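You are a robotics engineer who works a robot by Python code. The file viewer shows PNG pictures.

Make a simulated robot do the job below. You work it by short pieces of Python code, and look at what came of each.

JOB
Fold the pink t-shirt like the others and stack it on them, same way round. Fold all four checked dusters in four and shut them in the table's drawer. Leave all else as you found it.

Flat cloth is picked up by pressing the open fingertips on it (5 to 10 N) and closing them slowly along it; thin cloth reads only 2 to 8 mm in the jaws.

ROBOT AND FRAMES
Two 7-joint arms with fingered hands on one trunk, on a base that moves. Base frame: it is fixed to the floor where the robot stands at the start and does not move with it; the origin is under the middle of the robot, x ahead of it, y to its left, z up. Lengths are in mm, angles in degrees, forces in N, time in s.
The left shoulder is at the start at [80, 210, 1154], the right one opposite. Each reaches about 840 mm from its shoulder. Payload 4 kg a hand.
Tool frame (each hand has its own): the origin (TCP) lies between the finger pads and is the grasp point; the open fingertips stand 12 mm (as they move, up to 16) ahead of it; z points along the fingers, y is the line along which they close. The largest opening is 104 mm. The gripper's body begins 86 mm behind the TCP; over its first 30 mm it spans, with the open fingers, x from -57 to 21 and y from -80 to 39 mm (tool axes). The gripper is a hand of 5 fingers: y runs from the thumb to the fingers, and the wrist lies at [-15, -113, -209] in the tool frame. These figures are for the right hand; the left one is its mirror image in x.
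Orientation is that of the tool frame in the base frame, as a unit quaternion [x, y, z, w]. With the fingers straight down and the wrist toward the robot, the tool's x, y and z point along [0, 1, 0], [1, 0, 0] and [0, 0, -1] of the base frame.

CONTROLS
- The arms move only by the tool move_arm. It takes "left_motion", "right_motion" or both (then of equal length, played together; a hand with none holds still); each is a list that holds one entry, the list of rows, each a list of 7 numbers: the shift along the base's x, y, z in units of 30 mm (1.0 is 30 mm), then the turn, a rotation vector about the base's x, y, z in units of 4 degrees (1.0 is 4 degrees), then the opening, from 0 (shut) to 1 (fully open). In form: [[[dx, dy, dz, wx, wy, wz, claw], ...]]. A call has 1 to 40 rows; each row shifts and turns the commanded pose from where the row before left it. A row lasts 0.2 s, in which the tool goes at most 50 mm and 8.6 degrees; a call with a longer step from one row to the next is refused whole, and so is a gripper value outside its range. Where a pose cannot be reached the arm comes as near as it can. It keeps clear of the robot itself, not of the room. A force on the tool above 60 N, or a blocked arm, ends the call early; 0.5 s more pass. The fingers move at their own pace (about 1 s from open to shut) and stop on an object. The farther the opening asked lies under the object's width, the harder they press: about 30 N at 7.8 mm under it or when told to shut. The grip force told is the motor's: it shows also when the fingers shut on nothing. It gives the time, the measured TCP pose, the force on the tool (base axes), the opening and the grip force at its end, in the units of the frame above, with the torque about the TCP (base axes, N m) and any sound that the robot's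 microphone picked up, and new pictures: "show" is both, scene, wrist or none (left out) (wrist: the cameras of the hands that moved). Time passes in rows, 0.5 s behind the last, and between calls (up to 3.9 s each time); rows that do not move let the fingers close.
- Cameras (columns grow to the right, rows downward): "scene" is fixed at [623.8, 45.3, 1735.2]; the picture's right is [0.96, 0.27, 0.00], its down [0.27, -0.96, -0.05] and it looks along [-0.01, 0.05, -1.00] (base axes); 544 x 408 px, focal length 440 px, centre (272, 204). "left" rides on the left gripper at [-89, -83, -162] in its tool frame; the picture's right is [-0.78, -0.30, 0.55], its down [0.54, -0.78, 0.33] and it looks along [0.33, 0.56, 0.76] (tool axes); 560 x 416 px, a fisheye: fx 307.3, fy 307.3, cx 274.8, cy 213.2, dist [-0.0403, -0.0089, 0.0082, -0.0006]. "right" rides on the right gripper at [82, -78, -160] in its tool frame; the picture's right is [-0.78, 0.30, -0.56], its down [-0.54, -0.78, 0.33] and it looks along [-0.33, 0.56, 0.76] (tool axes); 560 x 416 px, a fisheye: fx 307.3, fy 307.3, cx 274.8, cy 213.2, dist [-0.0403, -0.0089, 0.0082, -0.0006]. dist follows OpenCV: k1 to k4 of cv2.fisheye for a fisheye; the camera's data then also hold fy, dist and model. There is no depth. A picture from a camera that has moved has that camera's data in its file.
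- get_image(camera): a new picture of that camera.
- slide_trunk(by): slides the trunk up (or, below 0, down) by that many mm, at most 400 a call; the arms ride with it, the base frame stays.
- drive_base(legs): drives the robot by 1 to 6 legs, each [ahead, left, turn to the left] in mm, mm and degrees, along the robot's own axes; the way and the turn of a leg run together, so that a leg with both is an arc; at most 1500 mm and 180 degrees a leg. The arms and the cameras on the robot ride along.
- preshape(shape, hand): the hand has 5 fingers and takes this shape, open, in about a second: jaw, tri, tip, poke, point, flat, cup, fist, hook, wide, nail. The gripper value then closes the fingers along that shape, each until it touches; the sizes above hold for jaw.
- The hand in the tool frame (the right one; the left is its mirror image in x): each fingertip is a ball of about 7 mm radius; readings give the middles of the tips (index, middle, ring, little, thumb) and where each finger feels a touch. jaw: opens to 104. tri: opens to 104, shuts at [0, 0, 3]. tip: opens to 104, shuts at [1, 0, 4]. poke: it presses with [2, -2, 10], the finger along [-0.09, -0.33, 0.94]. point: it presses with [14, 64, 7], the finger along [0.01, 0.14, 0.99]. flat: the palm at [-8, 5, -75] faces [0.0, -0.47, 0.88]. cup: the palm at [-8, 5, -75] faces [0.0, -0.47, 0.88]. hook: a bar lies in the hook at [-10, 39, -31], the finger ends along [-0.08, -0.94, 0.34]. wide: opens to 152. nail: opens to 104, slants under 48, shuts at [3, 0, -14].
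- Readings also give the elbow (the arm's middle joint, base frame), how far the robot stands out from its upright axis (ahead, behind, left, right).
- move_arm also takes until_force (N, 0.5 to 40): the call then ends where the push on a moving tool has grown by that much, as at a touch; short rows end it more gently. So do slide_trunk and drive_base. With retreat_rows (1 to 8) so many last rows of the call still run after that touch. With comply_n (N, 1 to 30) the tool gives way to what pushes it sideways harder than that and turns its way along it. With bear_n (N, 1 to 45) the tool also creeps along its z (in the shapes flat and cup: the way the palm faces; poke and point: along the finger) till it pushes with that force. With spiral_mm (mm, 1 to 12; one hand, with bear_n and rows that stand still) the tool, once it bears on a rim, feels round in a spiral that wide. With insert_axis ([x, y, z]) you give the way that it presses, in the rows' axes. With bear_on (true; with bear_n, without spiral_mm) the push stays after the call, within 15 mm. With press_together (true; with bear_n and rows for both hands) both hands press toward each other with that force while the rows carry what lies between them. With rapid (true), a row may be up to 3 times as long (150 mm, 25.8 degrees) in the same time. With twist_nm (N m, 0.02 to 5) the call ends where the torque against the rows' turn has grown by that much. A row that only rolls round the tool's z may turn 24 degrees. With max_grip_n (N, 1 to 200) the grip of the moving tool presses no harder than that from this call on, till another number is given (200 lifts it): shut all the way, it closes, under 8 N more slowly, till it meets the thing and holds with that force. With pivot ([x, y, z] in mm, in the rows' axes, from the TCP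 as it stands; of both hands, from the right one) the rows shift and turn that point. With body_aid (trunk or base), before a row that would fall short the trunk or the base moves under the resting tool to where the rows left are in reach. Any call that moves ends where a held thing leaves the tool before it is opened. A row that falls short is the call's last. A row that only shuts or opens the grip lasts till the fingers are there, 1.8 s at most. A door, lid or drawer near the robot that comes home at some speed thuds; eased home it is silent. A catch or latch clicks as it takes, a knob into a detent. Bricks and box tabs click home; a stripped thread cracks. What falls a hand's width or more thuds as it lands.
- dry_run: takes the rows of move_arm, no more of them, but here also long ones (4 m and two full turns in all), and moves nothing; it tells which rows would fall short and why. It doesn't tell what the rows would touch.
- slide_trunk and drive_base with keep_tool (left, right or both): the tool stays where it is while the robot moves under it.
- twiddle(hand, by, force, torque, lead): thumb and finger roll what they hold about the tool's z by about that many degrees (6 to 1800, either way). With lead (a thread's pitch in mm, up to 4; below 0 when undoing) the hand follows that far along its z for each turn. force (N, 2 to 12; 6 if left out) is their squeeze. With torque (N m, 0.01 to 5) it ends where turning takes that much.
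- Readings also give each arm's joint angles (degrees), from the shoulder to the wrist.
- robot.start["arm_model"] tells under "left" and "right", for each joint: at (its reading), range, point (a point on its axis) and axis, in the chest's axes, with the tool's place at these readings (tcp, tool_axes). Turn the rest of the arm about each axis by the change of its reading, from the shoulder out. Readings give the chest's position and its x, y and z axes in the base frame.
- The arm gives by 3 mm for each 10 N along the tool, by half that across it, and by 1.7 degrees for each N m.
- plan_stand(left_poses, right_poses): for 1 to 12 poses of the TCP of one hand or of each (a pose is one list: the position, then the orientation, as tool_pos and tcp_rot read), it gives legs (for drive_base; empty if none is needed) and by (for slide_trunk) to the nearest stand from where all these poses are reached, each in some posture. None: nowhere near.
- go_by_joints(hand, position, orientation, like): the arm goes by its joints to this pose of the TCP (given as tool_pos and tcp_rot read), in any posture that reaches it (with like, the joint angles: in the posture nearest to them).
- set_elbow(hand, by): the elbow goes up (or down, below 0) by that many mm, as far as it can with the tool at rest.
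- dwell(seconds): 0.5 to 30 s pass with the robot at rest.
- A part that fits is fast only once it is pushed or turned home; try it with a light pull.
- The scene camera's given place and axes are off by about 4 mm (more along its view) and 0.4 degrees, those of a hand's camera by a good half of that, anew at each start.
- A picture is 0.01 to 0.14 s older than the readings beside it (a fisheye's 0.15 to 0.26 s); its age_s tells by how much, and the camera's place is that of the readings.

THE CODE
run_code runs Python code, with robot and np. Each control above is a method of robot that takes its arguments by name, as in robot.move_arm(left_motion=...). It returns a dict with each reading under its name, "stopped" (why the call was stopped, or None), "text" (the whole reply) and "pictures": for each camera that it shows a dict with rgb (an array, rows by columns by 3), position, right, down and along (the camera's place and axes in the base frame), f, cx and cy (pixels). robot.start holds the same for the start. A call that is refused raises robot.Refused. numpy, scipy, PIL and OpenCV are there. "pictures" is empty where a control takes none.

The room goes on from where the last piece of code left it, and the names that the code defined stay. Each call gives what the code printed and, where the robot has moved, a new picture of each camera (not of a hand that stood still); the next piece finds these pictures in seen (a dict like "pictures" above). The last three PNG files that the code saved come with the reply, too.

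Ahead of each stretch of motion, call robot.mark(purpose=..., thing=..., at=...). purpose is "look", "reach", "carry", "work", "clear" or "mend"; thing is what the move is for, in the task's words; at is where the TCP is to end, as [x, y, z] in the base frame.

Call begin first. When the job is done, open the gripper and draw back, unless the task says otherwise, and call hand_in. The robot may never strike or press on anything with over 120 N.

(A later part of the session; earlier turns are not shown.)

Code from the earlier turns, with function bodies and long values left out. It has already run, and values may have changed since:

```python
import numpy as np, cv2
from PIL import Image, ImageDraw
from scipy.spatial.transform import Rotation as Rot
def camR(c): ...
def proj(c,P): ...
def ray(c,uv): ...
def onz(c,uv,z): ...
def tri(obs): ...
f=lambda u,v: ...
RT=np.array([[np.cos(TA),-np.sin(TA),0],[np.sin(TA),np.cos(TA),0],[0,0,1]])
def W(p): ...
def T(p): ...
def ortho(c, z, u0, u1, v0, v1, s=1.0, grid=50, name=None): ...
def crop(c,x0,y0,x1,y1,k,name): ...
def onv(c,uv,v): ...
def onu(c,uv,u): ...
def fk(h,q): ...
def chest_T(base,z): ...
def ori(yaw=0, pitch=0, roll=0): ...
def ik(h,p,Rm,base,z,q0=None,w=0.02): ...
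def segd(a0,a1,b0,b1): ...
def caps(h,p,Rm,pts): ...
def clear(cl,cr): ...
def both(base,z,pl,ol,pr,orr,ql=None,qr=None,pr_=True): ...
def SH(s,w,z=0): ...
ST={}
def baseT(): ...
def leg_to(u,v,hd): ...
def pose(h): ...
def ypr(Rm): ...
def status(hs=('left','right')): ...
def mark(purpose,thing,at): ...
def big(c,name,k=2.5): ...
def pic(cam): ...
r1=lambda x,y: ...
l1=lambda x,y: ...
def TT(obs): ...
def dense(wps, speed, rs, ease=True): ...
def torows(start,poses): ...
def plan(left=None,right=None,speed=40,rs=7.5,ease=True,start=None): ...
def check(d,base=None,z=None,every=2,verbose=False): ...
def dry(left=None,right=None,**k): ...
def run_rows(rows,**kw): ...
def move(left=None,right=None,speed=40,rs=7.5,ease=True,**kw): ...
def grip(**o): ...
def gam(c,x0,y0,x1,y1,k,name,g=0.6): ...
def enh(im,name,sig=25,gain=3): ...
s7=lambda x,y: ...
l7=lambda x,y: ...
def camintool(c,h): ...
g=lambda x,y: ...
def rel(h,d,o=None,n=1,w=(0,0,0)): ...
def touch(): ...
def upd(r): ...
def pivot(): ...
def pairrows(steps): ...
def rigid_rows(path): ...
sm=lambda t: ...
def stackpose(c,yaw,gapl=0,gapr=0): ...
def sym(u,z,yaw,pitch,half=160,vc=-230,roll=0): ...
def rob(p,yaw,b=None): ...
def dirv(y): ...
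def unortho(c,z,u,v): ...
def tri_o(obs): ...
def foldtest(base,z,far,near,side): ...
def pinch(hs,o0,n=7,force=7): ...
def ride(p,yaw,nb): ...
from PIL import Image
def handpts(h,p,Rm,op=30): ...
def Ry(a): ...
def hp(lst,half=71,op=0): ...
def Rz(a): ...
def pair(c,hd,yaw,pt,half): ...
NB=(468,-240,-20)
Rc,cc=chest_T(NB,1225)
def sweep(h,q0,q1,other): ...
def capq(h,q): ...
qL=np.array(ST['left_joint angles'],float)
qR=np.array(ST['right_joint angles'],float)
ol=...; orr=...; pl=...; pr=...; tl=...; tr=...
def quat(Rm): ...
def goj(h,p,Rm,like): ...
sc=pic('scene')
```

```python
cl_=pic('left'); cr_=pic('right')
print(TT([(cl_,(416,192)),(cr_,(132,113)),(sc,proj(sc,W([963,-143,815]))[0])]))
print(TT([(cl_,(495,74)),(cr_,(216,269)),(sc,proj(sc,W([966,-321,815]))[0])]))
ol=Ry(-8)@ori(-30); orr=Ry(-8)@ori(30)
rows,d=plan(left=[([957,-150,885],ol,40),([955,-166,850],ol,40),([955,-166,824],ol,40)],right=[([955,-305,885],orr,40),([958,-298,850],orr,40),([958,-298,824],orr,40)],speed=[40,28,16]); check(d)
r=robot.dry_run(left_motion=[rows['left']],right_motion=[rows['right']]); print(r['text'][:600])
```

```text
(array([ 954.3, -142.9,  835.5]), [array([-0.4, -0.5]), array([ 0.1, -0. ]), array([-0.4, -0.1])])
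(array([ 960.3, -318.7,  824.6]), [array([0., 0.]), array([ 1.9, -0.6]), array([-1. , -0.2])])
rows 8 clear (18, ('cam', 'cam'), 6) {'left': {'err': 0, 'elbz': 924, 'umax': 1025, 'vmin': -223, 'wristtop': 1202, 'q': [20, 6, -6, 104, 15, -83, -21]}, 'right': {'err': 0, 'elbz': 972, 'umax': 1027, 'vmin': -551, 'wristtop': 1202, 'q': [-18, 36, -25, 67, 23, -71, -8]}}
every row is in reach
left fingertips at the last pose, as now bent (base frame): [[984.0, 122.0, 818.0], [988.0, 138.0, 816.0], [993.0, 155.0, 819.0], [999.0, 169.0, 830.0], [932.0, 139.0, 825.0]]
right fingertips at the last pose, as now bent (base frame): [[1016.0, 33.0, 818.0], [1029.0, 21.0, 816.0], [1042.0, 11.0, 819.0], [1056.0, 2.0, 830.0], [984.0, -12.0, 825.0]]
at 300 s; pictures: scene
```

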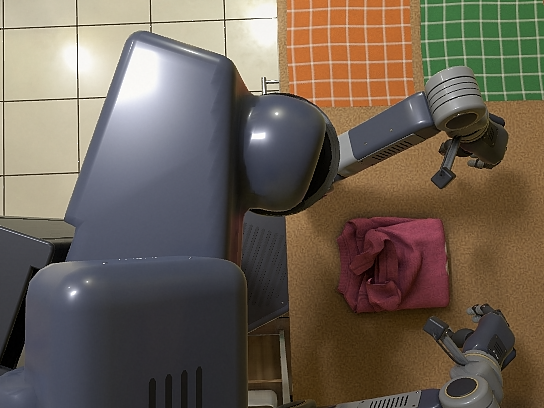

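```python
rows,d=plan(left=[([955,-150,895],ol,40),([950,-166,858],ol,40),([950,-166,824],ol,40)],right=[([952,-305,895],orr,40),([954,-298,858],orr,40),([954,-298,824],orr,40)],speed=[40,28,16])
run_rows(rows); status()
pinch(('left','right'),{'left':40,'right':40},force=6)
```

```text
>> left joints allow a turn about the tool's z of: [190.0, -90.0] | right joints allow a turn about the tool's z of: [120.0, -80.0]
t 301.8 stopped None base [ 465.2 -237.4  -20.2] chest z 1224.3
  left [ 950.  -166.2  824.1] ypr [-30.3  -7.   -4.1] w 39.5 g 0.1 F [-0.5 -1.1  1.1] q [ 20   3  -6 107  15 -84 -21] elb [613.9 -66.9 924. ]
  right [ 953.3 -297.9  824.7] ypr [30.  -7.2  3.9] w 39.3 g 0.0 F [-0.9 -1.1  0.8] q [-18  34 -25  71  21 -73  -7] elb [ 623.6 -478.5  965. ]
  >> left joints allow a turn about the tool's z of: [190.0, -90.0] | right joints allow a turn about the tool's z of: [120.0, -80.0]
t 303.0 stopped None base [ 465.2 -237.4  -20.2] chest z 1224.4
  left [ 949.1 -166.1  819.6] ypr [-30.3  -7.   -4.1] w 39.6 g 0.0 F [-0.8 -1.2  1.2] q [ 20   3  -6 106  15 -82 -21] elb [610.8 -66.9 924. ]
  right [ 952.6 -298.3  815.2] ypr [30.  -7.   3.9] w 40.3 g 0.0 F [-0.8  0.2  1.5] q [-18  33 -25  70  21 -71  -8] elb [ 620.4 -478.6  963. ]
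  >> left joints allow a turn about the tool's z of: [190.0, -100.0] | right joints allow a turn about the tool's z of: [110.0, -70.0]
t 307.7 stopped None base [ 465.2 -237.4  -20.2] chest z 1224.3
  left [ 948.2 -167.2  813.9] ypr [-30.4  -6.7  -4.1] w 6.6 g 30.1 F [-2.3 -2.5  6.3] q [ 20   2  -6 106  16 -81 -22] elb [607.3 -67.9 924. ]
  right [ 953.3 -299.2  812.5] ypr [29.8 -6.5  3.9] w 8.8 g 29.4 F [ 3.1 -0.1  5. ] q [-18  33 -25  70  21 -70  -8] elb [ 618.2 -478.9  962. ]
{'left': [[-7.7, 13.5, 4.5], [12.2, 11.2, 3.9], [27.0, 6.6, 0.0], [42.1, 8.2, -11.3], [-3.2, -4.1, 0.5]], 'right': [[11.7, 12.1, 3.6], [-10.5, 11.8, 2.4], [-28.6, 6.9, -0.4], [-42.7, 9.2, -12.7], [3.0, -4.2, -1.1]]}
at 308 s; pictures: scene, right, left
```

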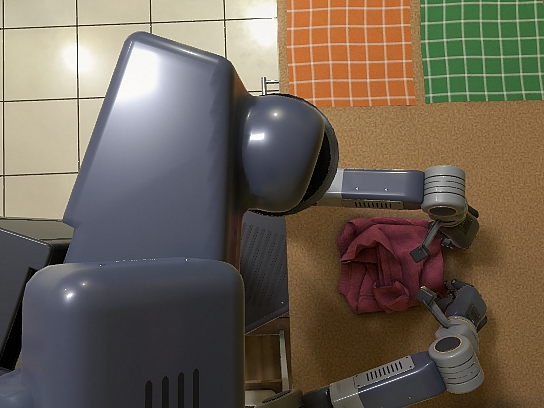

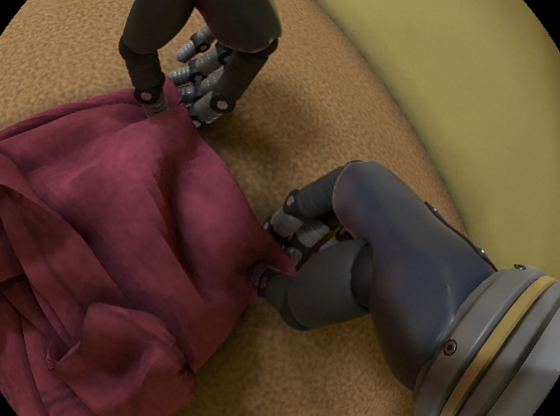

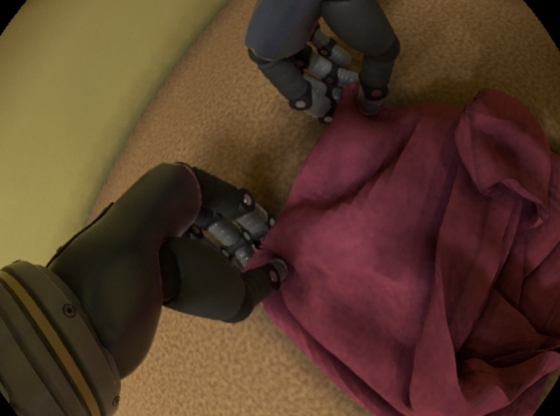

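```python
mark('carry','pink t-shirt',[940,-581,858])
def pp(lst,op=0,yaw=30):
    wl=[];wr=[]
    for c,hd,pt,half in lst:
        (pl,ol),(pr,orr)=pair(c,hd,yaw,pt,half); wl.append((pl,ol,op)); wr.append((pr,orr,op))
    return wl,wr
wl,wr=pp((((945,-233,850),0,-4,67),((925,-235,960),0,10,69),((945,-275,1075),0,28,70)))
rows,d=plan(left=wl,right=wr,speed=[18,30,32]); check(d)
run_rows(rows); status()
```

```text
rows 11 clear (19, ('cam', 'cam'), 0) {'left': {'err': 0, 'elbz': 924, 'umax': 1016, 'vmin': -262, 'wristtop': 1277, 'q': [10, 18, -14, 139, -1, -95, -10]}, 'right': {'err': 0, 'elbz': 954, 'umax': 1019, 'vmin': -559, 'wristtop': 1277, 'q': [-10, 35, -23, 111, 16, -80, -11]}}
  >> left joints allow a turn about the tool's z of: [220.0, -190.0] | right joints allow a turn about the tool's z of: [220.0, -200.0]
t 310.5 stopped None base [ 465.2 -237.4  -20.2] chest z 1224.3
  left [ 944.8 -204.4 1072. ] ypr [-32.7  23.5  14.7] w 3.4 g 29.5 F [-0.4 -2.6 -1.9] q [  9  17 -14 141  -2 -96 -10] elb [685.9 -78.4 932. ]
  right [ 943.7 -344.4 1070.9] ypr [ 33.4  23.7 -14.9] w 3.6 g 29.9 F [-1.5 -1.1 -0.2] q [-10  34 -23 114  14 -81 -11] elb [ 619.7 -497.2  964. ]
at 311 s; pictures: scene, right, left
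```

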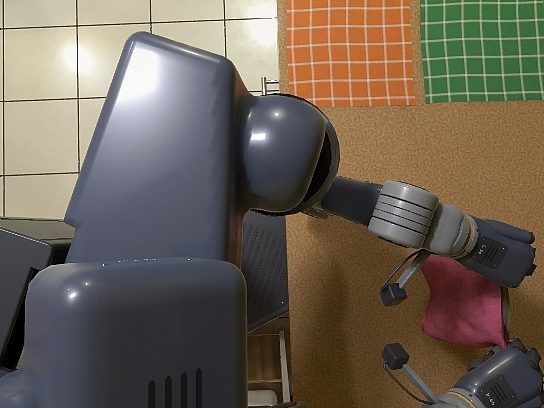

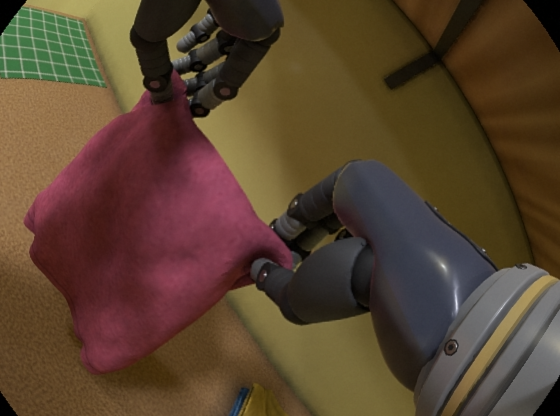

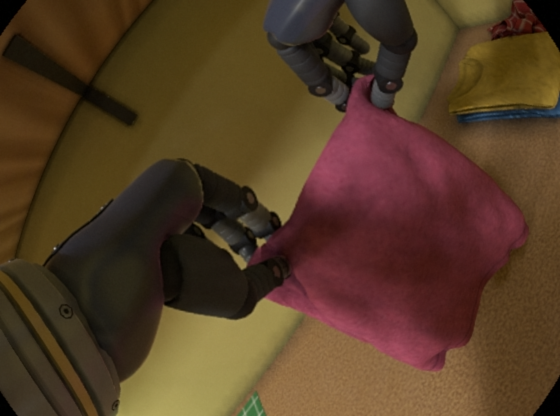

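```python
cl_=pic('left'); cr_=pic('right'); sc=pic('scene')
print(TT([(cl_,(440,368)),(cr_,(26,222)),(sc,(421,266))]))
print(TT([(cl_,(527,235)),(cr_,(92,371)),(sc,(422,328))]))
print(TT([(cl_,(485,295)),(cr_,(62,296)),(sc,(429,297))]))
crop(cl_,230,60,560,400,2.6,'o1.png'); crop(cr_,0,60,330,400,2.6,'o2.png'); crop(sc,380,220,544,380,5,'o3.png')
```

```text
(array([ 866.2, -218.4,  956.3]), [array([  9.8, -16.4]), array([-3. , -8.6]), array([-1. , -3.8])])
(array([ 897.7, -354.6,  853.4]), [array([ 0.1, -1.4]), array([-0.1,  1.5]), array([ 0.3, -1.3])])
(array([ 892.2, -279. ,  907.2]), [array([  2.3, -10.7]), array([ 0.2, -0.5]), array([-2.1, -4.8])])
at 312 s; pictures: o1.png, o2.png, o3.png
```

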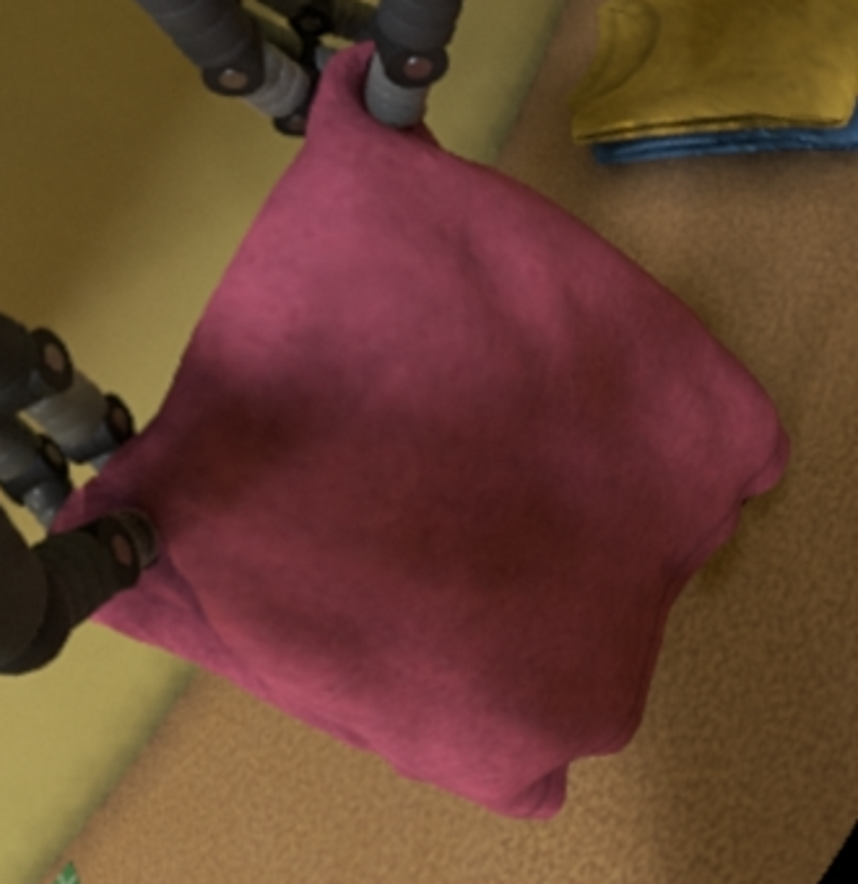

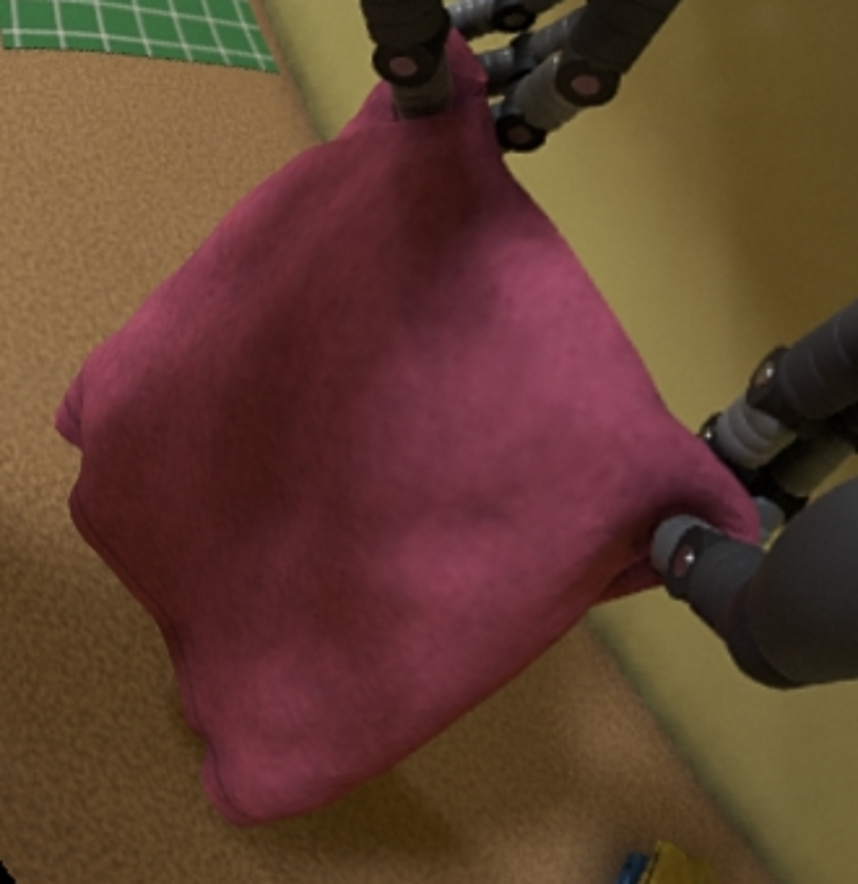

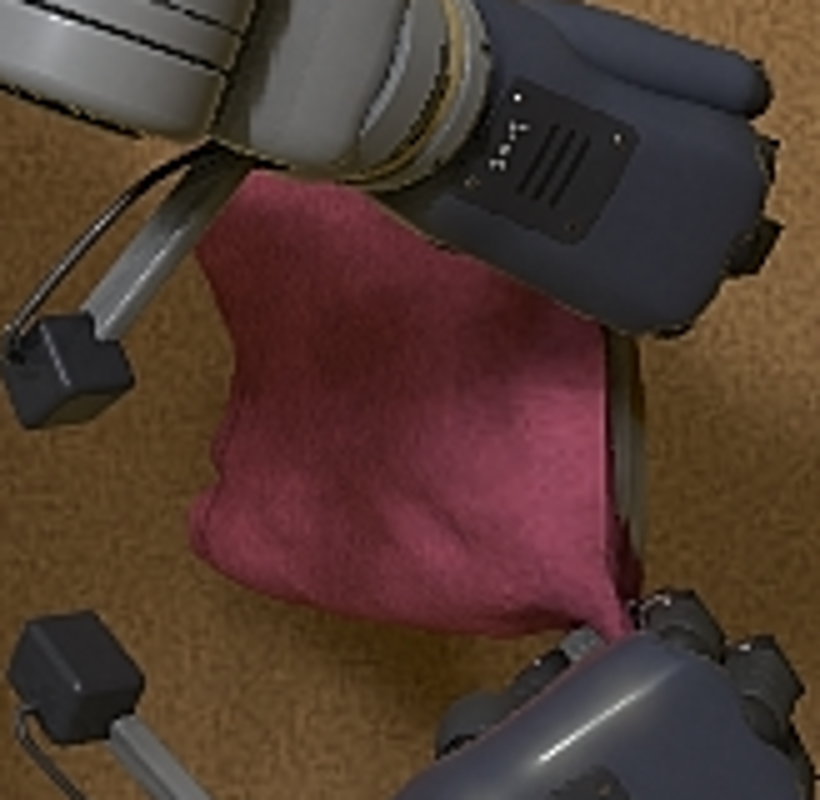

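```python
ortho(cl_,838,860,1240,-860,-480,2,grid=50,name='o1.png')
seq=[((1060,-450,1095),3,42),((1188,-623,1090),5.6,55),((1180,-624,1040),5.6,56),((1050,-637,930),5.6,56),((940,-648,858),5.6,52)]
for base,z in (((465,-237,-20),1225),((476,-240,-15),1225),((476,-240,-16),1180)):
  ql=np.array([-13,44,-28,89,-28,-78,24.]); qr=np.array([8,50,-6,72,52,-69,-59.])
  print(base,z)
  for c,hd,pt in seq:
    (pl,ol),(pr,orr)=pair(c,hd,30,pt,70); print(c,end=' ')
    ql,qr=both(base,z,pl,ol,pr,orr,ql,qr)
print('wr R',pr+orr@np.array([-15,-113,-209]),'cam R',pr+orr@np.array([82,-78,-160]),'wr L',pl+ol@np.array([15,-113,-209]))
```

```text
(465, -237, -20) 1225
(1060, -450, 1095)  L [ -5  37 -29 101 -28 -73  16] 0 R [  4  43  -6  84  47 -62 -53] 0 clear (26, ('cam', 'cam')) elb z 975 994
(1188, -623, 1090)  L [-22  68 -38  33 -49 -50  59] 0 R [  12   80   20    2   73  -54 -122] 10 clear (26, ('cam', 'cam')) elb z 1097 1158
(1180, -624, 1040)  L [-23  64 -42  29 -55 -50  69] 0 R [  12   75   22    2   76  -55 -129] 13 clear (26, ('cam', 'cam')) elb z 1082 1133
(1050, -637, 930)  L [-31  49 -46  36 -60 -66  79] 0 R [  15   48   23   33   76  -71 -126] 0 clear (26, ('cam', 'cam')) elb z 1020 1011
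(940, -648, 858)  L [-45  45 -45  31 -58 -75  86] 0 R [  21   33   23   46   74  -81 -126] 0 clear (22, ('fore', 'up')) elb z 1003 964
(476, -240, -15) 1225
(1060, -450, 1095)  L [ -9  39 -31  99 -28 -73  18] 0 R [  9  39  -4  91  46 -66 -52] 0 clear (26, ('cam', 'cam')) elb z 980 980
(1188, -623, 1090)  L [-28  71 -41  27 -48 -49  62] 0 R [  16   73   17   17   72  -59 -114] 0 clear (26, ('cam', 'cam')) elb z 1112 1119
(1180, -624, 1040)  L [-30  67 -45  22 -53 -49  73] 0 R [  17   70   20   13   75  -60 -123] 0 clear (26, ('cam', 'cam')) elb z 1098 1103
(1050, -637, 930)  L [-38  52 -48  31 -58 -65  81] 0 R [  20   42   22   43   77  -73 -122] 0 clear (26, ('cam', 'cam')) elb z 1032 989
(940, -648, 858)  L [-51  48 -47  27 -55 -74  88] 0 R [  28   29   23   52   75  -84 -124] 0 clear (5, ('fore', 'up')) elb z 1013 953
(476, -240, -16) 1180
(1060, -450, 1095)  L [-10  45 -29 100 -24 -79  14] 0 R [  8  46  -5  91  44 -70 -47] 0 clear (26, ('cam', 'cam')) elb z 957 958
(1188, -623, 1090)  L [-26  73 -39  32 -44 -51  53] 0 R [  15   76   16   19   69  -59 -107] 0 clear (26, ('cam', 'cam')) elb z 1076 1091
(1180, -624, 1040)  L [-27  68 -42  31 -49 -51  62] 0 R [  15   71   18   19   72  -60 -115] 0 clear (26, ('cam', 'cam')) elb z 1055 1065
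(1050, -637, 930)  L [-33  52 -47  42 -56 -67  71] 0 R [  18   43   21   50   75  -73 -113] 0 clear (26, ('cam', 'cam')) elb z 984 947
(940, -648, 858)  L [-45  46 -47  40 -55 -78  78] 0 R [  26   29   23   61   75  -84 -115] 0 clear (0, ('fore', 'up')) elb z 962 909
wr R [ 734.3 -808.3  915.5] cam R [ 751.7 -704.6  871. ] wr L [ 707.1 -530.7  915.5]
at 312 s; pictures: o1.png
```

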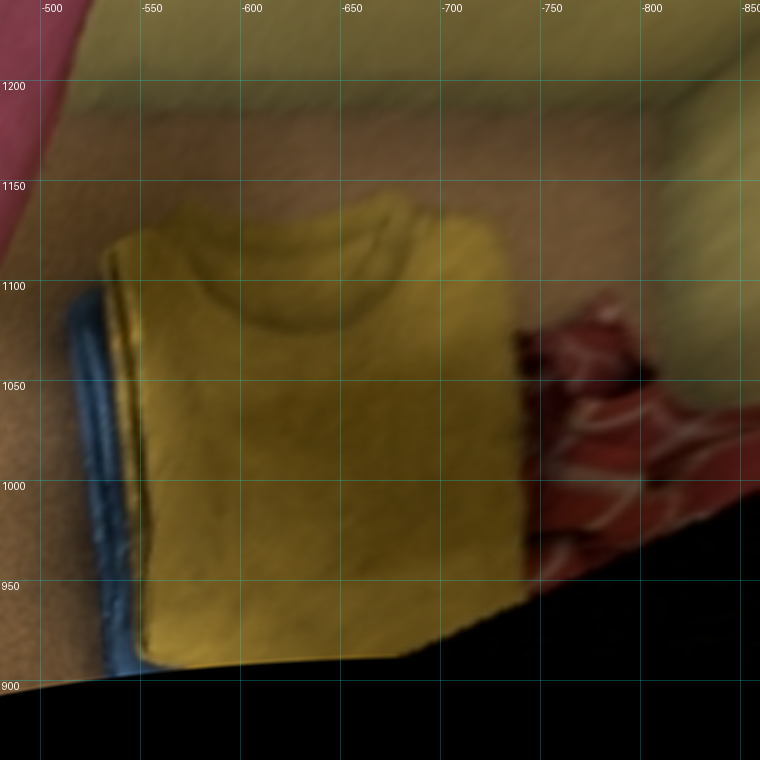

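```python
wl,wr=pp((((1040,-440,1098),2,42,70),((1165,-630,1095),3,56,70)))
rows,d=plan(left=wl,right=wr,speed=32); check(d)
r=robot.dry_run(left_motion=[rows['left']],right_motion=[rows['right']]); print(r['text'][:200])
if r['text'].startswith('every row'):
    run_rows(rows); status()
```

```text
rows 15 clear (25, ('cam', 'cam'), 0) {'left': {'err': 0, 'elbz': 935, 'umax': 1191, 'vmin': -627, 'wristtop': 1275, 'q': [-23, 63, -31, 40, -53, -49, 53]}, 'right': {'err': 0, 'elbz': 967, 'umax': 1199, 'vmin': -833, 'wristtop': 1274, 'q': [12, 72, 7, 18, 82, -55, -114]}}
every row is in reach
left fingertips at the last pose, as now bent (base frame): [[1290.0, -192.0, 1098.0], [1288.0, -170.0, 1105.0], [1279.0, -154.0, 1109.0], [1269.0, -145.0, 1123.0], [1276.0, -181
  >> left joints allow a turn about the tool's z of: [100.0, -40.0] | right joints allow a turn about the tool's z of: [90.0, -10.0]
t 316.5 stopped None base [ 465.2 -237.4  -20.2] chest z 1225.2
  left [1161.5 -560.  1093.8] ypr [-43.2  45.7  36.6] w 3.4 g 30.2 F [ 0.3 -2.8 -1.8] q [-22  61 -30  45 -54 -50  51] elb [ 810.3 -233.9 1063. ]
  right [1168.4 -700.3 1093.6] ypr [ 49.   45.7 -36.8] w 3.1 g 29.7 F [-0.4  0.2 -0.1] q [  13   68    2   27   83  -55 -108] elb [ 698.7 -610.8 1094. ]
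at 317 s; pictures: scene, right, left
```

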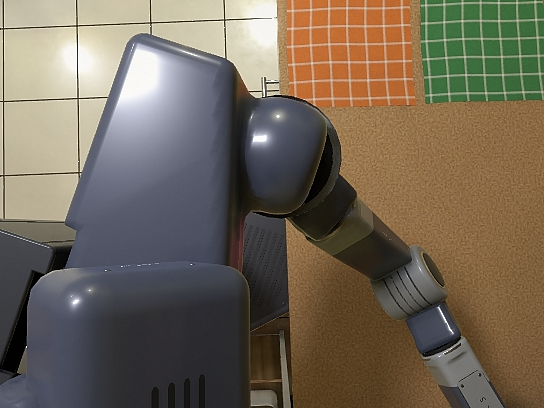

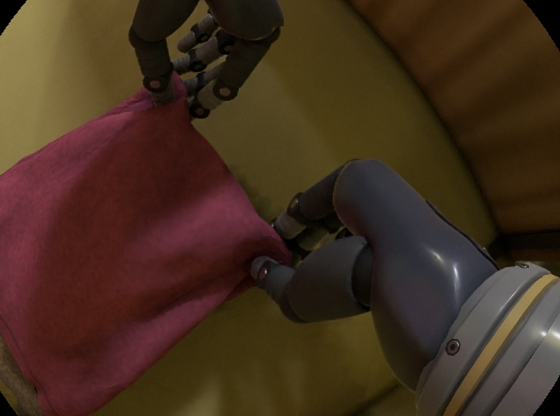

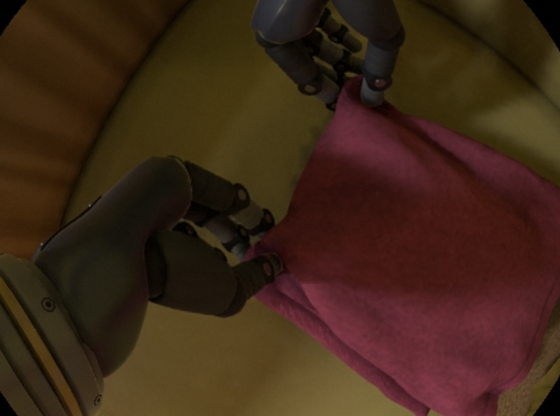

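```python
cl_=pic('left'); cr_=pic('right')
def vortho(c,u,v0,v1,z0,z1,s=2,name=None,g_=0.7):
    vv=v1-(np.arange(int((v1-v0)*s))+.5)/s; zz=z1-(np.arange(int((z1-z0)*s))+.5)/s
    Z,V=np.meshgrid(zz,vv,indexing='ij'); P=np.stack([np.full(Z.size,u),V.ravel(),Z.ravel()],1)@RT.T
    q=proj(c,P).astype(np.float32); im=cv2.remap(c['rgb'],q[:,0].reshape(Z.shape),q[:,1].reshape(Z.shape),cv2.INTER_CUBIC)
    im=Image.fromarray((255*(im/255.)**g_).astype(np.uint8)); d=ImageDraw.Draw(im,'RGBA')
    for z in np.arange(np.ceil(z0/50)*50,z1,50): y=(z1-z)*s; d.line([(0,y),(im.width,y)],fill=(0,255,255,60)); d.text((2,y),str(int(z)))
    for v in np.arange(np.ceil(v0/50)*50,v1,50): x=(v1-v)*s; d.line([(x,0),(x,im.height)],fill=(0,255,255,60)); d.text((x+2,2),str(int(v)))
    if name: im.save(name)
    return im
vortho(cl_,1140,-800,-460,790,1130,2.2,'o1.png'); vortho(cr_,1140,-800,-460,790,1130,2.2,'o2.png')
print(T(cl_['position']),T(cr_['position']))
```

```text
[ 971.5 -604.2 1082.1] [ 975.  -677.5 1093.1]
at 318 s; pictures: o1.png, o2.png
```

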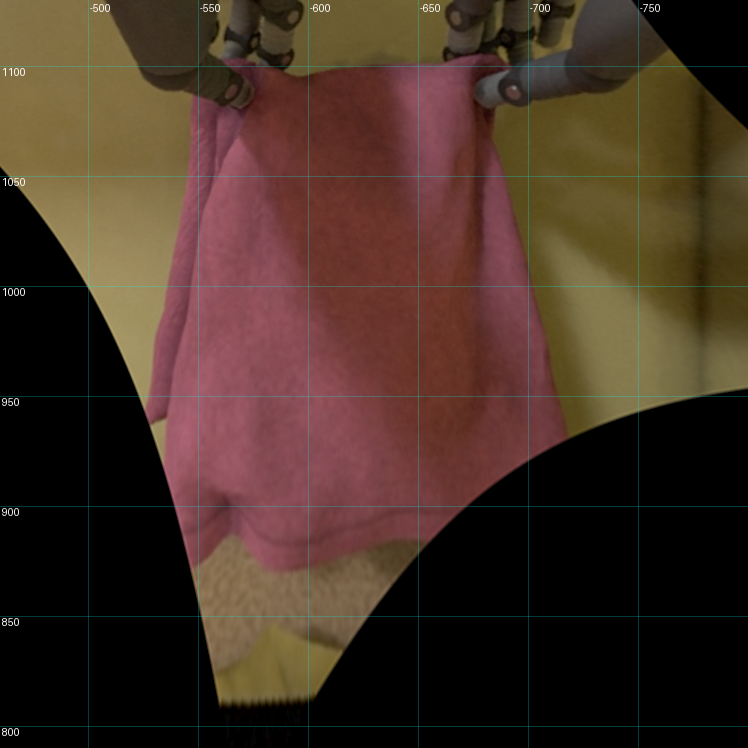

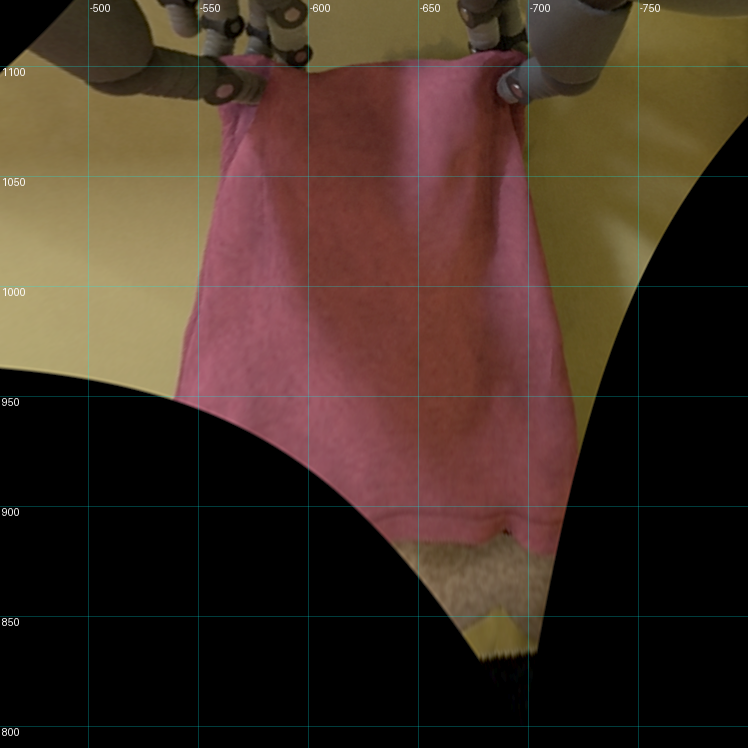

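```python
wl,wr=pp((((1167,-632,1048),3,56,71),((1112,-636,1003),3,56,72),((1015,-641,922),4,54,73),((950,-645,874),4,50,74)))
rows,d=plan(left=wl,right=wr,speed=[20,22,24,20]); check(d)
r=robot.dry_run(left_motion=[rows['left']],right_motion=[rows['right']]); print(r['text'][:200])
if r['text'].startswith('every row'):
    run_rows(rows); status()
```

```text
rows 16 clear (27, ('cam', 'cam'), 0) {'left': {'err': 0, 'elbz': 986, 'umax': 1193, 'vmin': -642, 'wristtop': 1184, 'q': [-41, 40, -37, 42, -64, -71, 78]}, 'right': {'err': 0, 'elbz': 960, 'umax': 1201, 'vmin': -856, 'wristtop': 1184, 'q': [28, 32, 6, 51, 82, -74, -119]}}
every row is in reach
left fingertips at the last pose, as now bent (base frame): [[1088.0, -269.0, 877.0], [1085.0, -247.0, 884.0], [1076.0, -230.0, 888.0], [1068.0, -221.0, 903.0], [1072.0, -259.0, 
  >> left joints allow a turn about the tool's z of: [150.0, -30.0] | right joints allow a turn about the tool's z of: [70.0, -90.0]
t 321.4 stopped None base [ 465.2 -237.4  -20.2] chest z 1225.2
  left [ 944.1 -571.1  875.2] ypr [-38.5  41.8  31.5] w 3.4 g 30.1 F [ 0.2 -4.7 -1.2] q [-41  39 -37  45 -65 -73  77] elb [ 710.8 -216.7  981. ]
  right [ 953.9 -717.3  873.8] ypr [ 45.7  41.7 -30.6] w 3.1 g 30.0 F [-0.4  2.  -0.7] q [  29   29    5   54   83  -74 -118] elb [ 558.7 -559.6  954. ]
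at 321 s; pictures: scene, right, left
```

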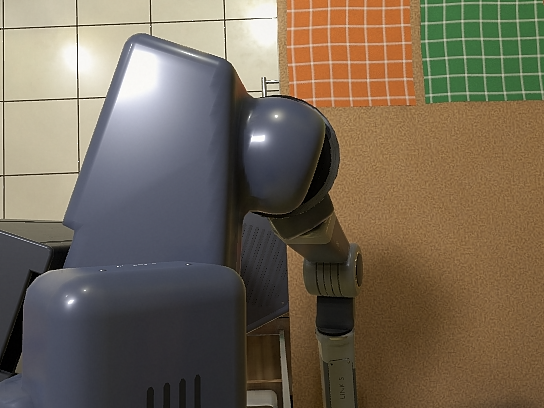

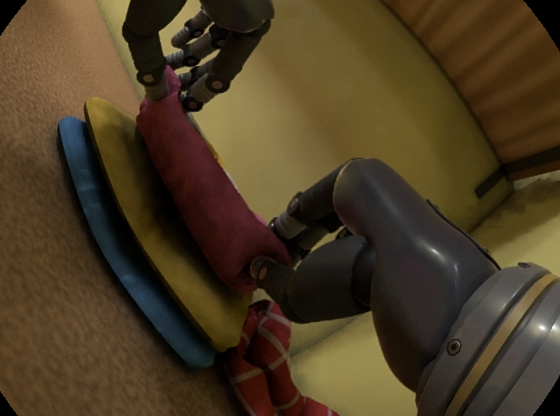

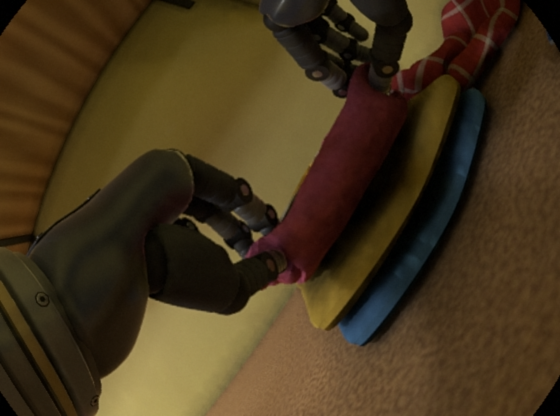

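```python
cl_=pic('left'); cr_=pic('right')
print('Y NL',TT([(cl_,(320,328)),(cr_,(90,99))])); print('Y NR',TT([(cl_,(455,78)),(cr_,(224,350))]))
print('B NL',TT([(cl_,(360,343)),(cr_,(60,121))])); print('B NR',TT([(cl_,(481,92)),(cr_,(198,366))]))
print('pink low L',TT([(cl_,(305,283)),(cr_,(138,118))])); print('pink low R',TT([(cl_,(405,100)),(cr_,(240,292))]))
vortho(cl_,930,-800,-500,780,940,3,'o1.png'); vortho(cr_,930,-800,-500,780,940,3,'o2.png')
```

```text
Y NL (array([ 918.3, -560. ,  829.1]), [array([-1. , -0.5]), array([-0.7,  0.5])])
Y NR (array([ 929.9, -741.2,  827.4]), [array([0.9, 0.3]), array([ 0.8, -0.7])])
B NL (array([ 906.8, -566.8,  807.7]), [array([-0.4, -0.2]), array([-0.3,  0.2])])
B NR (array([ 923.3, -741.5,  809. ]), [array([-0.2, -0.1]), array([-0.2,  0.1])])
pink low L (array([ 967.2, -567.2,  842.1]), [array([-1.3, -0.6]), array([-1. ,  0.8])])
pink low R (array([ 966.1, -719.7,  846.1]), [array([-0.5, -0.2]), array([-0.4,  0.3])])
at 321 s; pictures: o1.png, o2.png
```

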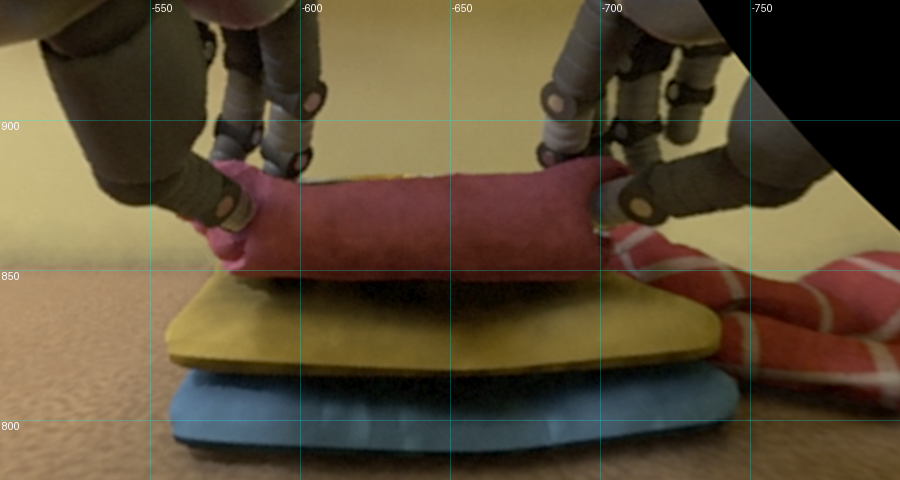

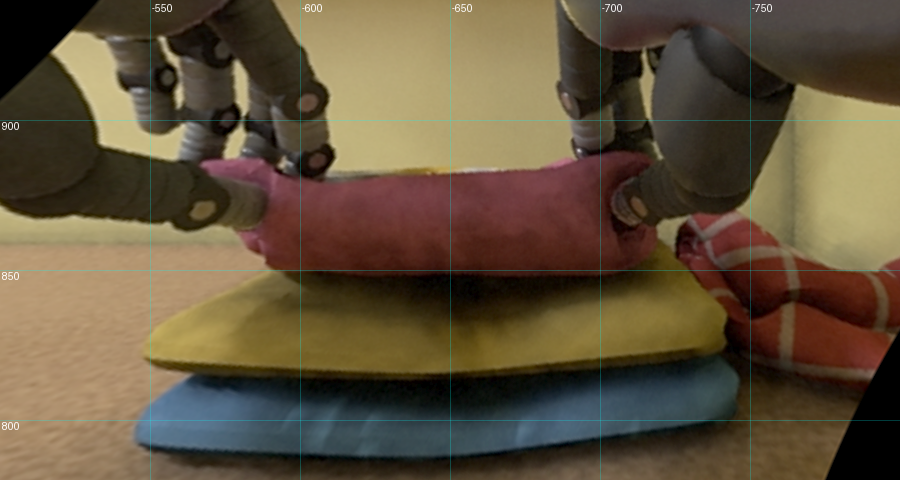

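```python
wl,wr=pp((((926,-649,864),4,50,76),))
rows,d=plan(left=wl,right=wr,speed=10,ease=False); run_rows(rows); status()
mark('clear','pink t-shirt',[860,-560,960])
rows={h:rel(h,[0,0,0],26)+rel(h,[-10,0,0],26)+rel(h,[-18,0,2],26) for h in ('left','right')}
run_rows(rows)
wl,wr=pp((((872,-645,885),4,48,80),((900,-625,990),2,22,85)),op=26)
rows,d=plan(left=wl,right=wr,speed=[25,40]); check(d)
r=robot.dry_run(left_motion=[rows['left']],right_motion=[rows['right']]); print(r['text'][:100])
if r['text'].startswith('every row'):
    run_rows(rows); status()
cl_=pic('left'); cr_=pic('right')
ortho(cl_,860,860,1240,-860,-480,2,grid=50,name='o1.png'); ortho(cr_,860,860,1240,-860,-480,2,grid=50,name='o2.png')
```

```text
>> left joints allow a turn about the tool's z of: [160.0, -30.0] | right joints allow a turn about the tool's z of: [70.0, -90.0]
t 322.5 stopped None base [ 465.2 -237.4  -20.2] chest z 1225.2
  left [ 920.6 -573.1  865. ] ypr [-37.5  41.9  30.6] w 3.4 g 29.9 F [ 0.5 -5.1 -0.7] q [-45  38 -36  44 -65 -75  80] elb [ 702.  -221.2  979.9]
  right [ 932.4 -724.2  864.4] ypr [ 45.8  41.8 -30.5] w 2.9 g 30.1 F [ 1.5  4.4 -0.3] q [  31   28    6   54   82  -77 -119] elb [ 550.8 -558.1  951. ]
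  >> left joints allow a turn about the tool's z of: [160.0, -30.0] | right joints allow a turn about the tool's z of: [70.0, -90.0]
rows 6 clear (17, ('fore', 'up'), 0) {'left': {'err': 0, 'elbz': 970, 'umax': 934, 'vmin': -640, 'wristtop': 1210, 'q': [-38, 42, -23, 80, -32, -87, 40]}, 'right': {'err': 0, 'elbz': 945, 'umax': 941, 'vmin': -862, 'wristtop': 1210, 'q': [31, 40, -2, 80, 54, -92, -68]}}
every row is in reach
left fingertips at the last pose, as now bent (base frame): [[1039.0, -250.0, 
  >> left joints allow a turn about the tool's z of: [170.0, -100.0] | right joints allow a turn about the tool's z of: [160.0, -130.0]
t 327.7 stopped None base [ 465.2 -237.4  -20.2] chest z 1225.2
  left [ 897.8 -540.7  989.5] ypr [-29.6  18.8  11.5] w 25.6 g 0.0 F [-1.  -2.1 -2.3] q [-40  41 -22  82 -34 -89  40] elb [ 714.7 -224.2  987. ]
  right [ 903.3 -709.9  989.7] ypr [ 33.9  18.7 -11.5] w 28.0 g 0.0 F [ 1.  -0.8 -0.6] q [ 32  39  -3  83  55 -93 -67] elb [ 578.4 -599.5  979. ]
at 328 s; pictures: scene, right, left, o1.png, o2.png
```

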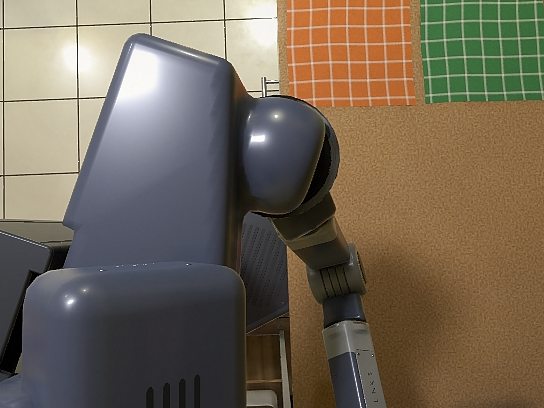

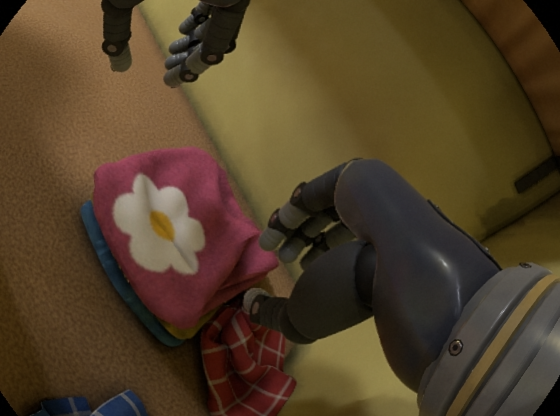

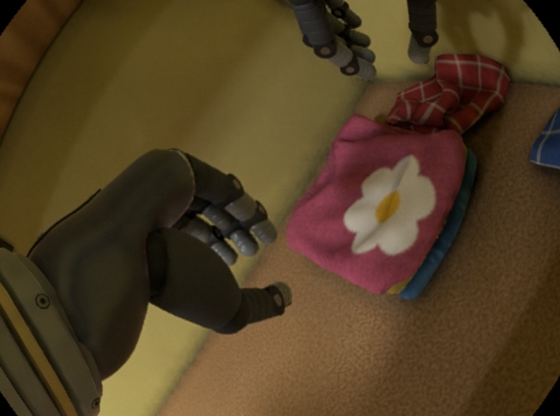

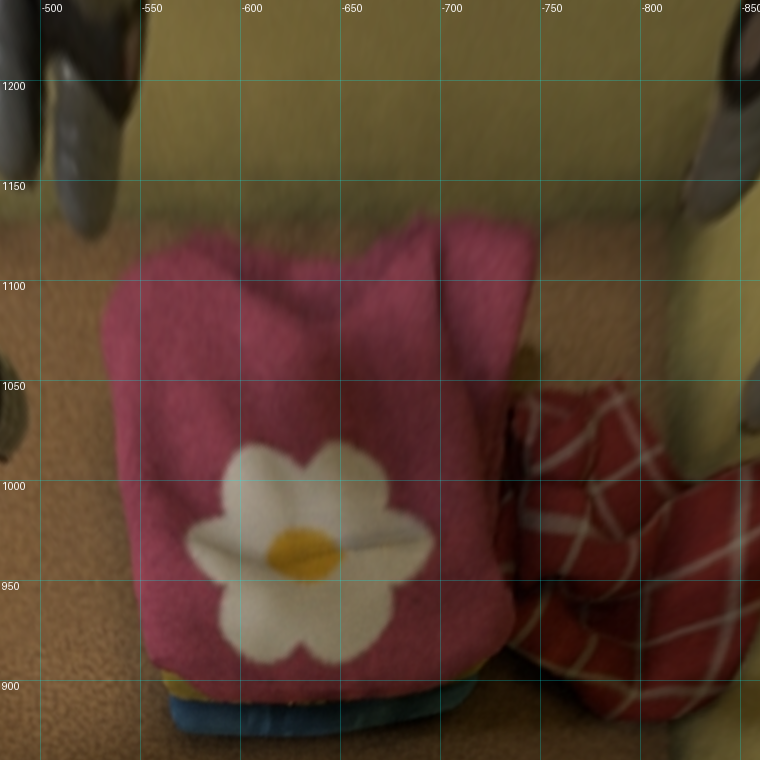

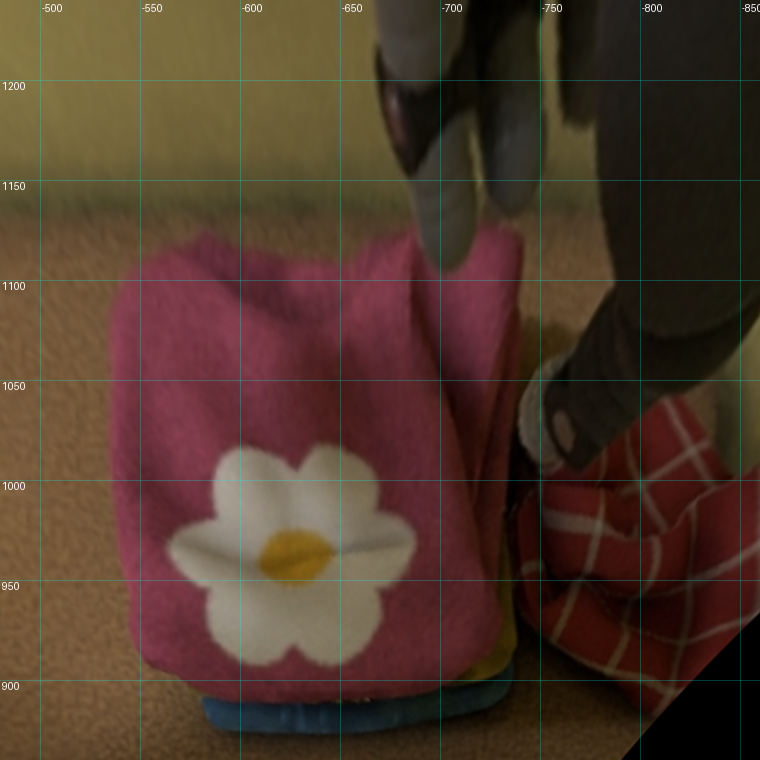

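```python
print('flower',TT([(cl_,(388,207)),(cr_,(161,226))]))
print('pink NL',TT([(cl_,(385,293)),(cr_,(96,170))]),'FL',TT([(cl_,(291,248)),(cr_,(203,149))]))
def cropg(c,x0,y0,x1,y1,k,name,g_=0.65,tick=20):
    a=(255*(c['rgb']/255.)**g_).astype(np.uint8); im=Image.fromarray(a).crop((x0,y0,x1,y1)); im=im.resize((int(im.width*k),int(im.height*k)),Image.BICUBIC)
    d=ImageDraw.Draw(im,'RGBA')
    for x in range(-(-x0//tick)*tick,x1,tick): d.line([((x-x0+.5)*k,0),((x-x0+.5)*k,8)],fill=(0,255,255,255)); d.text(((x-x0+.5)*k+2,8),str(x))
    for y in range(-(-y0//tick)*tick,y1,tick): d.line([(0,(y-y0+.5)*k),(8,(y-y0+.5)*k)],fill=(0,255,255,255)); d.text((10,(y-y0+.5)*k-5),str(y))
    im.save(name); return im
cropg(cl_,375,40,530,150,6,'o1.png'); cropg(cr_,185,285,315,416,6.5,'o2.png')
```

```text
flower (array([ 953.2, -630. ,  867.5]), [array([0.3, 0.2]), array([ 0.3, -0.2])])
pink NL (array([ 898.4, -559.8,  873.6]), [array([-2.8, -1.7]), array([-2.6,  1.5])]) FL (array([1142.3, -522.8,  823. ]), [array([-4.3, -3.1]), array([-4.6,  2.3])])
at 328 s; pictures: o1.png, o2.png
```

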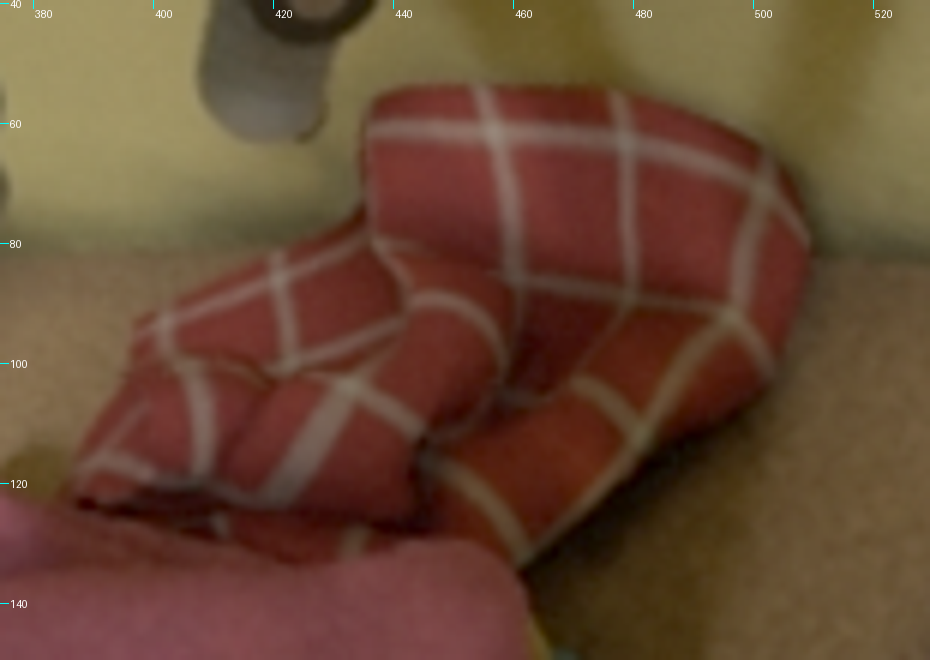

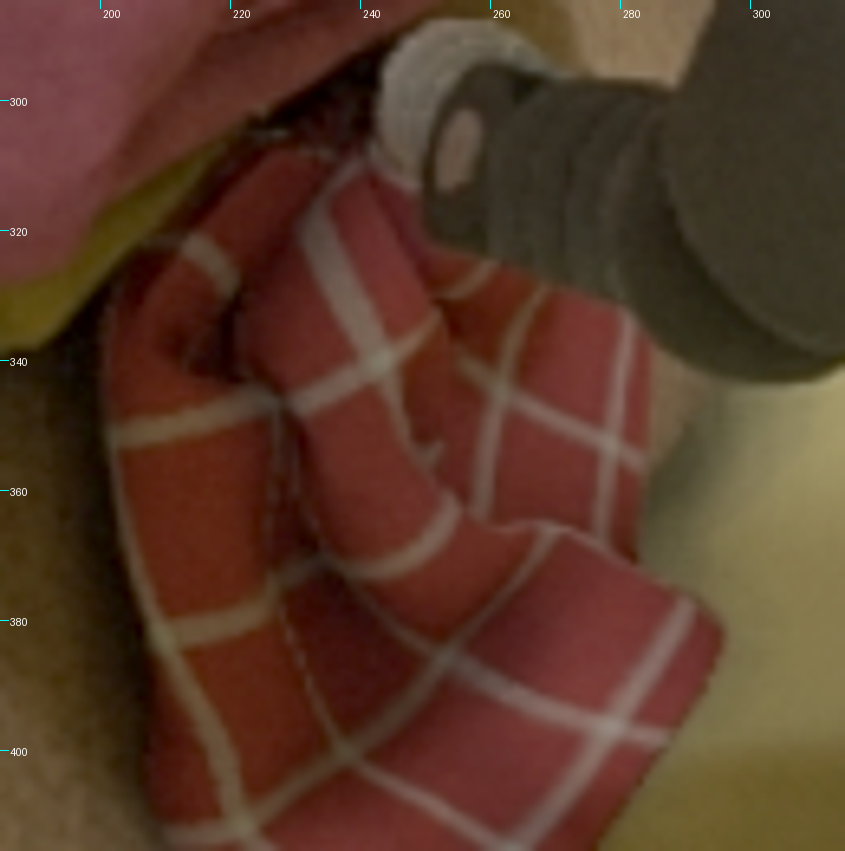

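```python
for n,a,b in (('A',(457,61),(277,397)),('C',(460,86),(253,385)),('C2',(479,89),(238,401)),('C3',(497,92),(222,413)),('D',(433,103),(242,340)),('E',(421,85),(278,353)),('F',(423,101),(262,345)),('tip',(436,57),(295,381)),('G',(481,111),(209,382)),('H',(447,88),(249,368))):
    print(n,TT([(cl_,a),(cr_,b)]))
print(T(onz(cl_,(396,94),805)),T(onz(cl_,(386,122),830)))
def orthog(c,z,u0,u1,v0,v1,s,name,grid=50,g_=0.65):
    c2=dict(c); c2['rgb']=(255*(c['rgb']/255.)**g_).astype(np.uint8); return ortho(c2,z,u0,u1,v0,v1,s,grid=grid,name=name)
orthog(cl_,815,860,1200,-960,-680,2.5,'o1.png'); orthog(cr_,815,860,1200,-960,-680,2.5,'o2.png')
```

```text
A (array([ 992. , -879.4,  835.5]), [array([0.8, 0.3]), array([ 0.7, -0.6])])
C (array([ 995.2, -855.8,  807.1]), [array([0.2, 0.1]), array([ 0.2, -0.2])])
C2 (array([ 962.1, -855.6,  802.7]), [array([0.6, 0.2]), array([ 0.6, -0.5])])
C3 (array([ 924.3, -843.6,  811.9]), [array([0.5, 0.2]), array([ 0.4, -0.4])])
D (array([ 987.4, -782.8,  848.6]), [array([0.6, 0.2]), array([ 0.5, -0.4])])
E (array([1077.7, -858.9,  805.1]), [array([0.5, 0.2]), array([ 0.4, -0.3])])
F (array([1071.8, -835.5,  791.5]), [array([0.1, 0. ]), array([ 0.1, -0.1])])
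tip (array([1036.2, -889.6,  837.6]), [array([0.6, 0.2]), array([ 0.5, -0.4])])
G (array([ 932.7, -800.8,  819.9]), [array([0.6, 0.2]), array([ 0.5, -0.4])])
H (array([ 982.2, -818.3,  839.2]), [array([2.2, 0.8]), array([ 1.9, -1.7])])
[1127.7 -838.5  805. ] [1079.8 -758.4  830. ]
at 328 s; pictures: o1.png, o2.png
```

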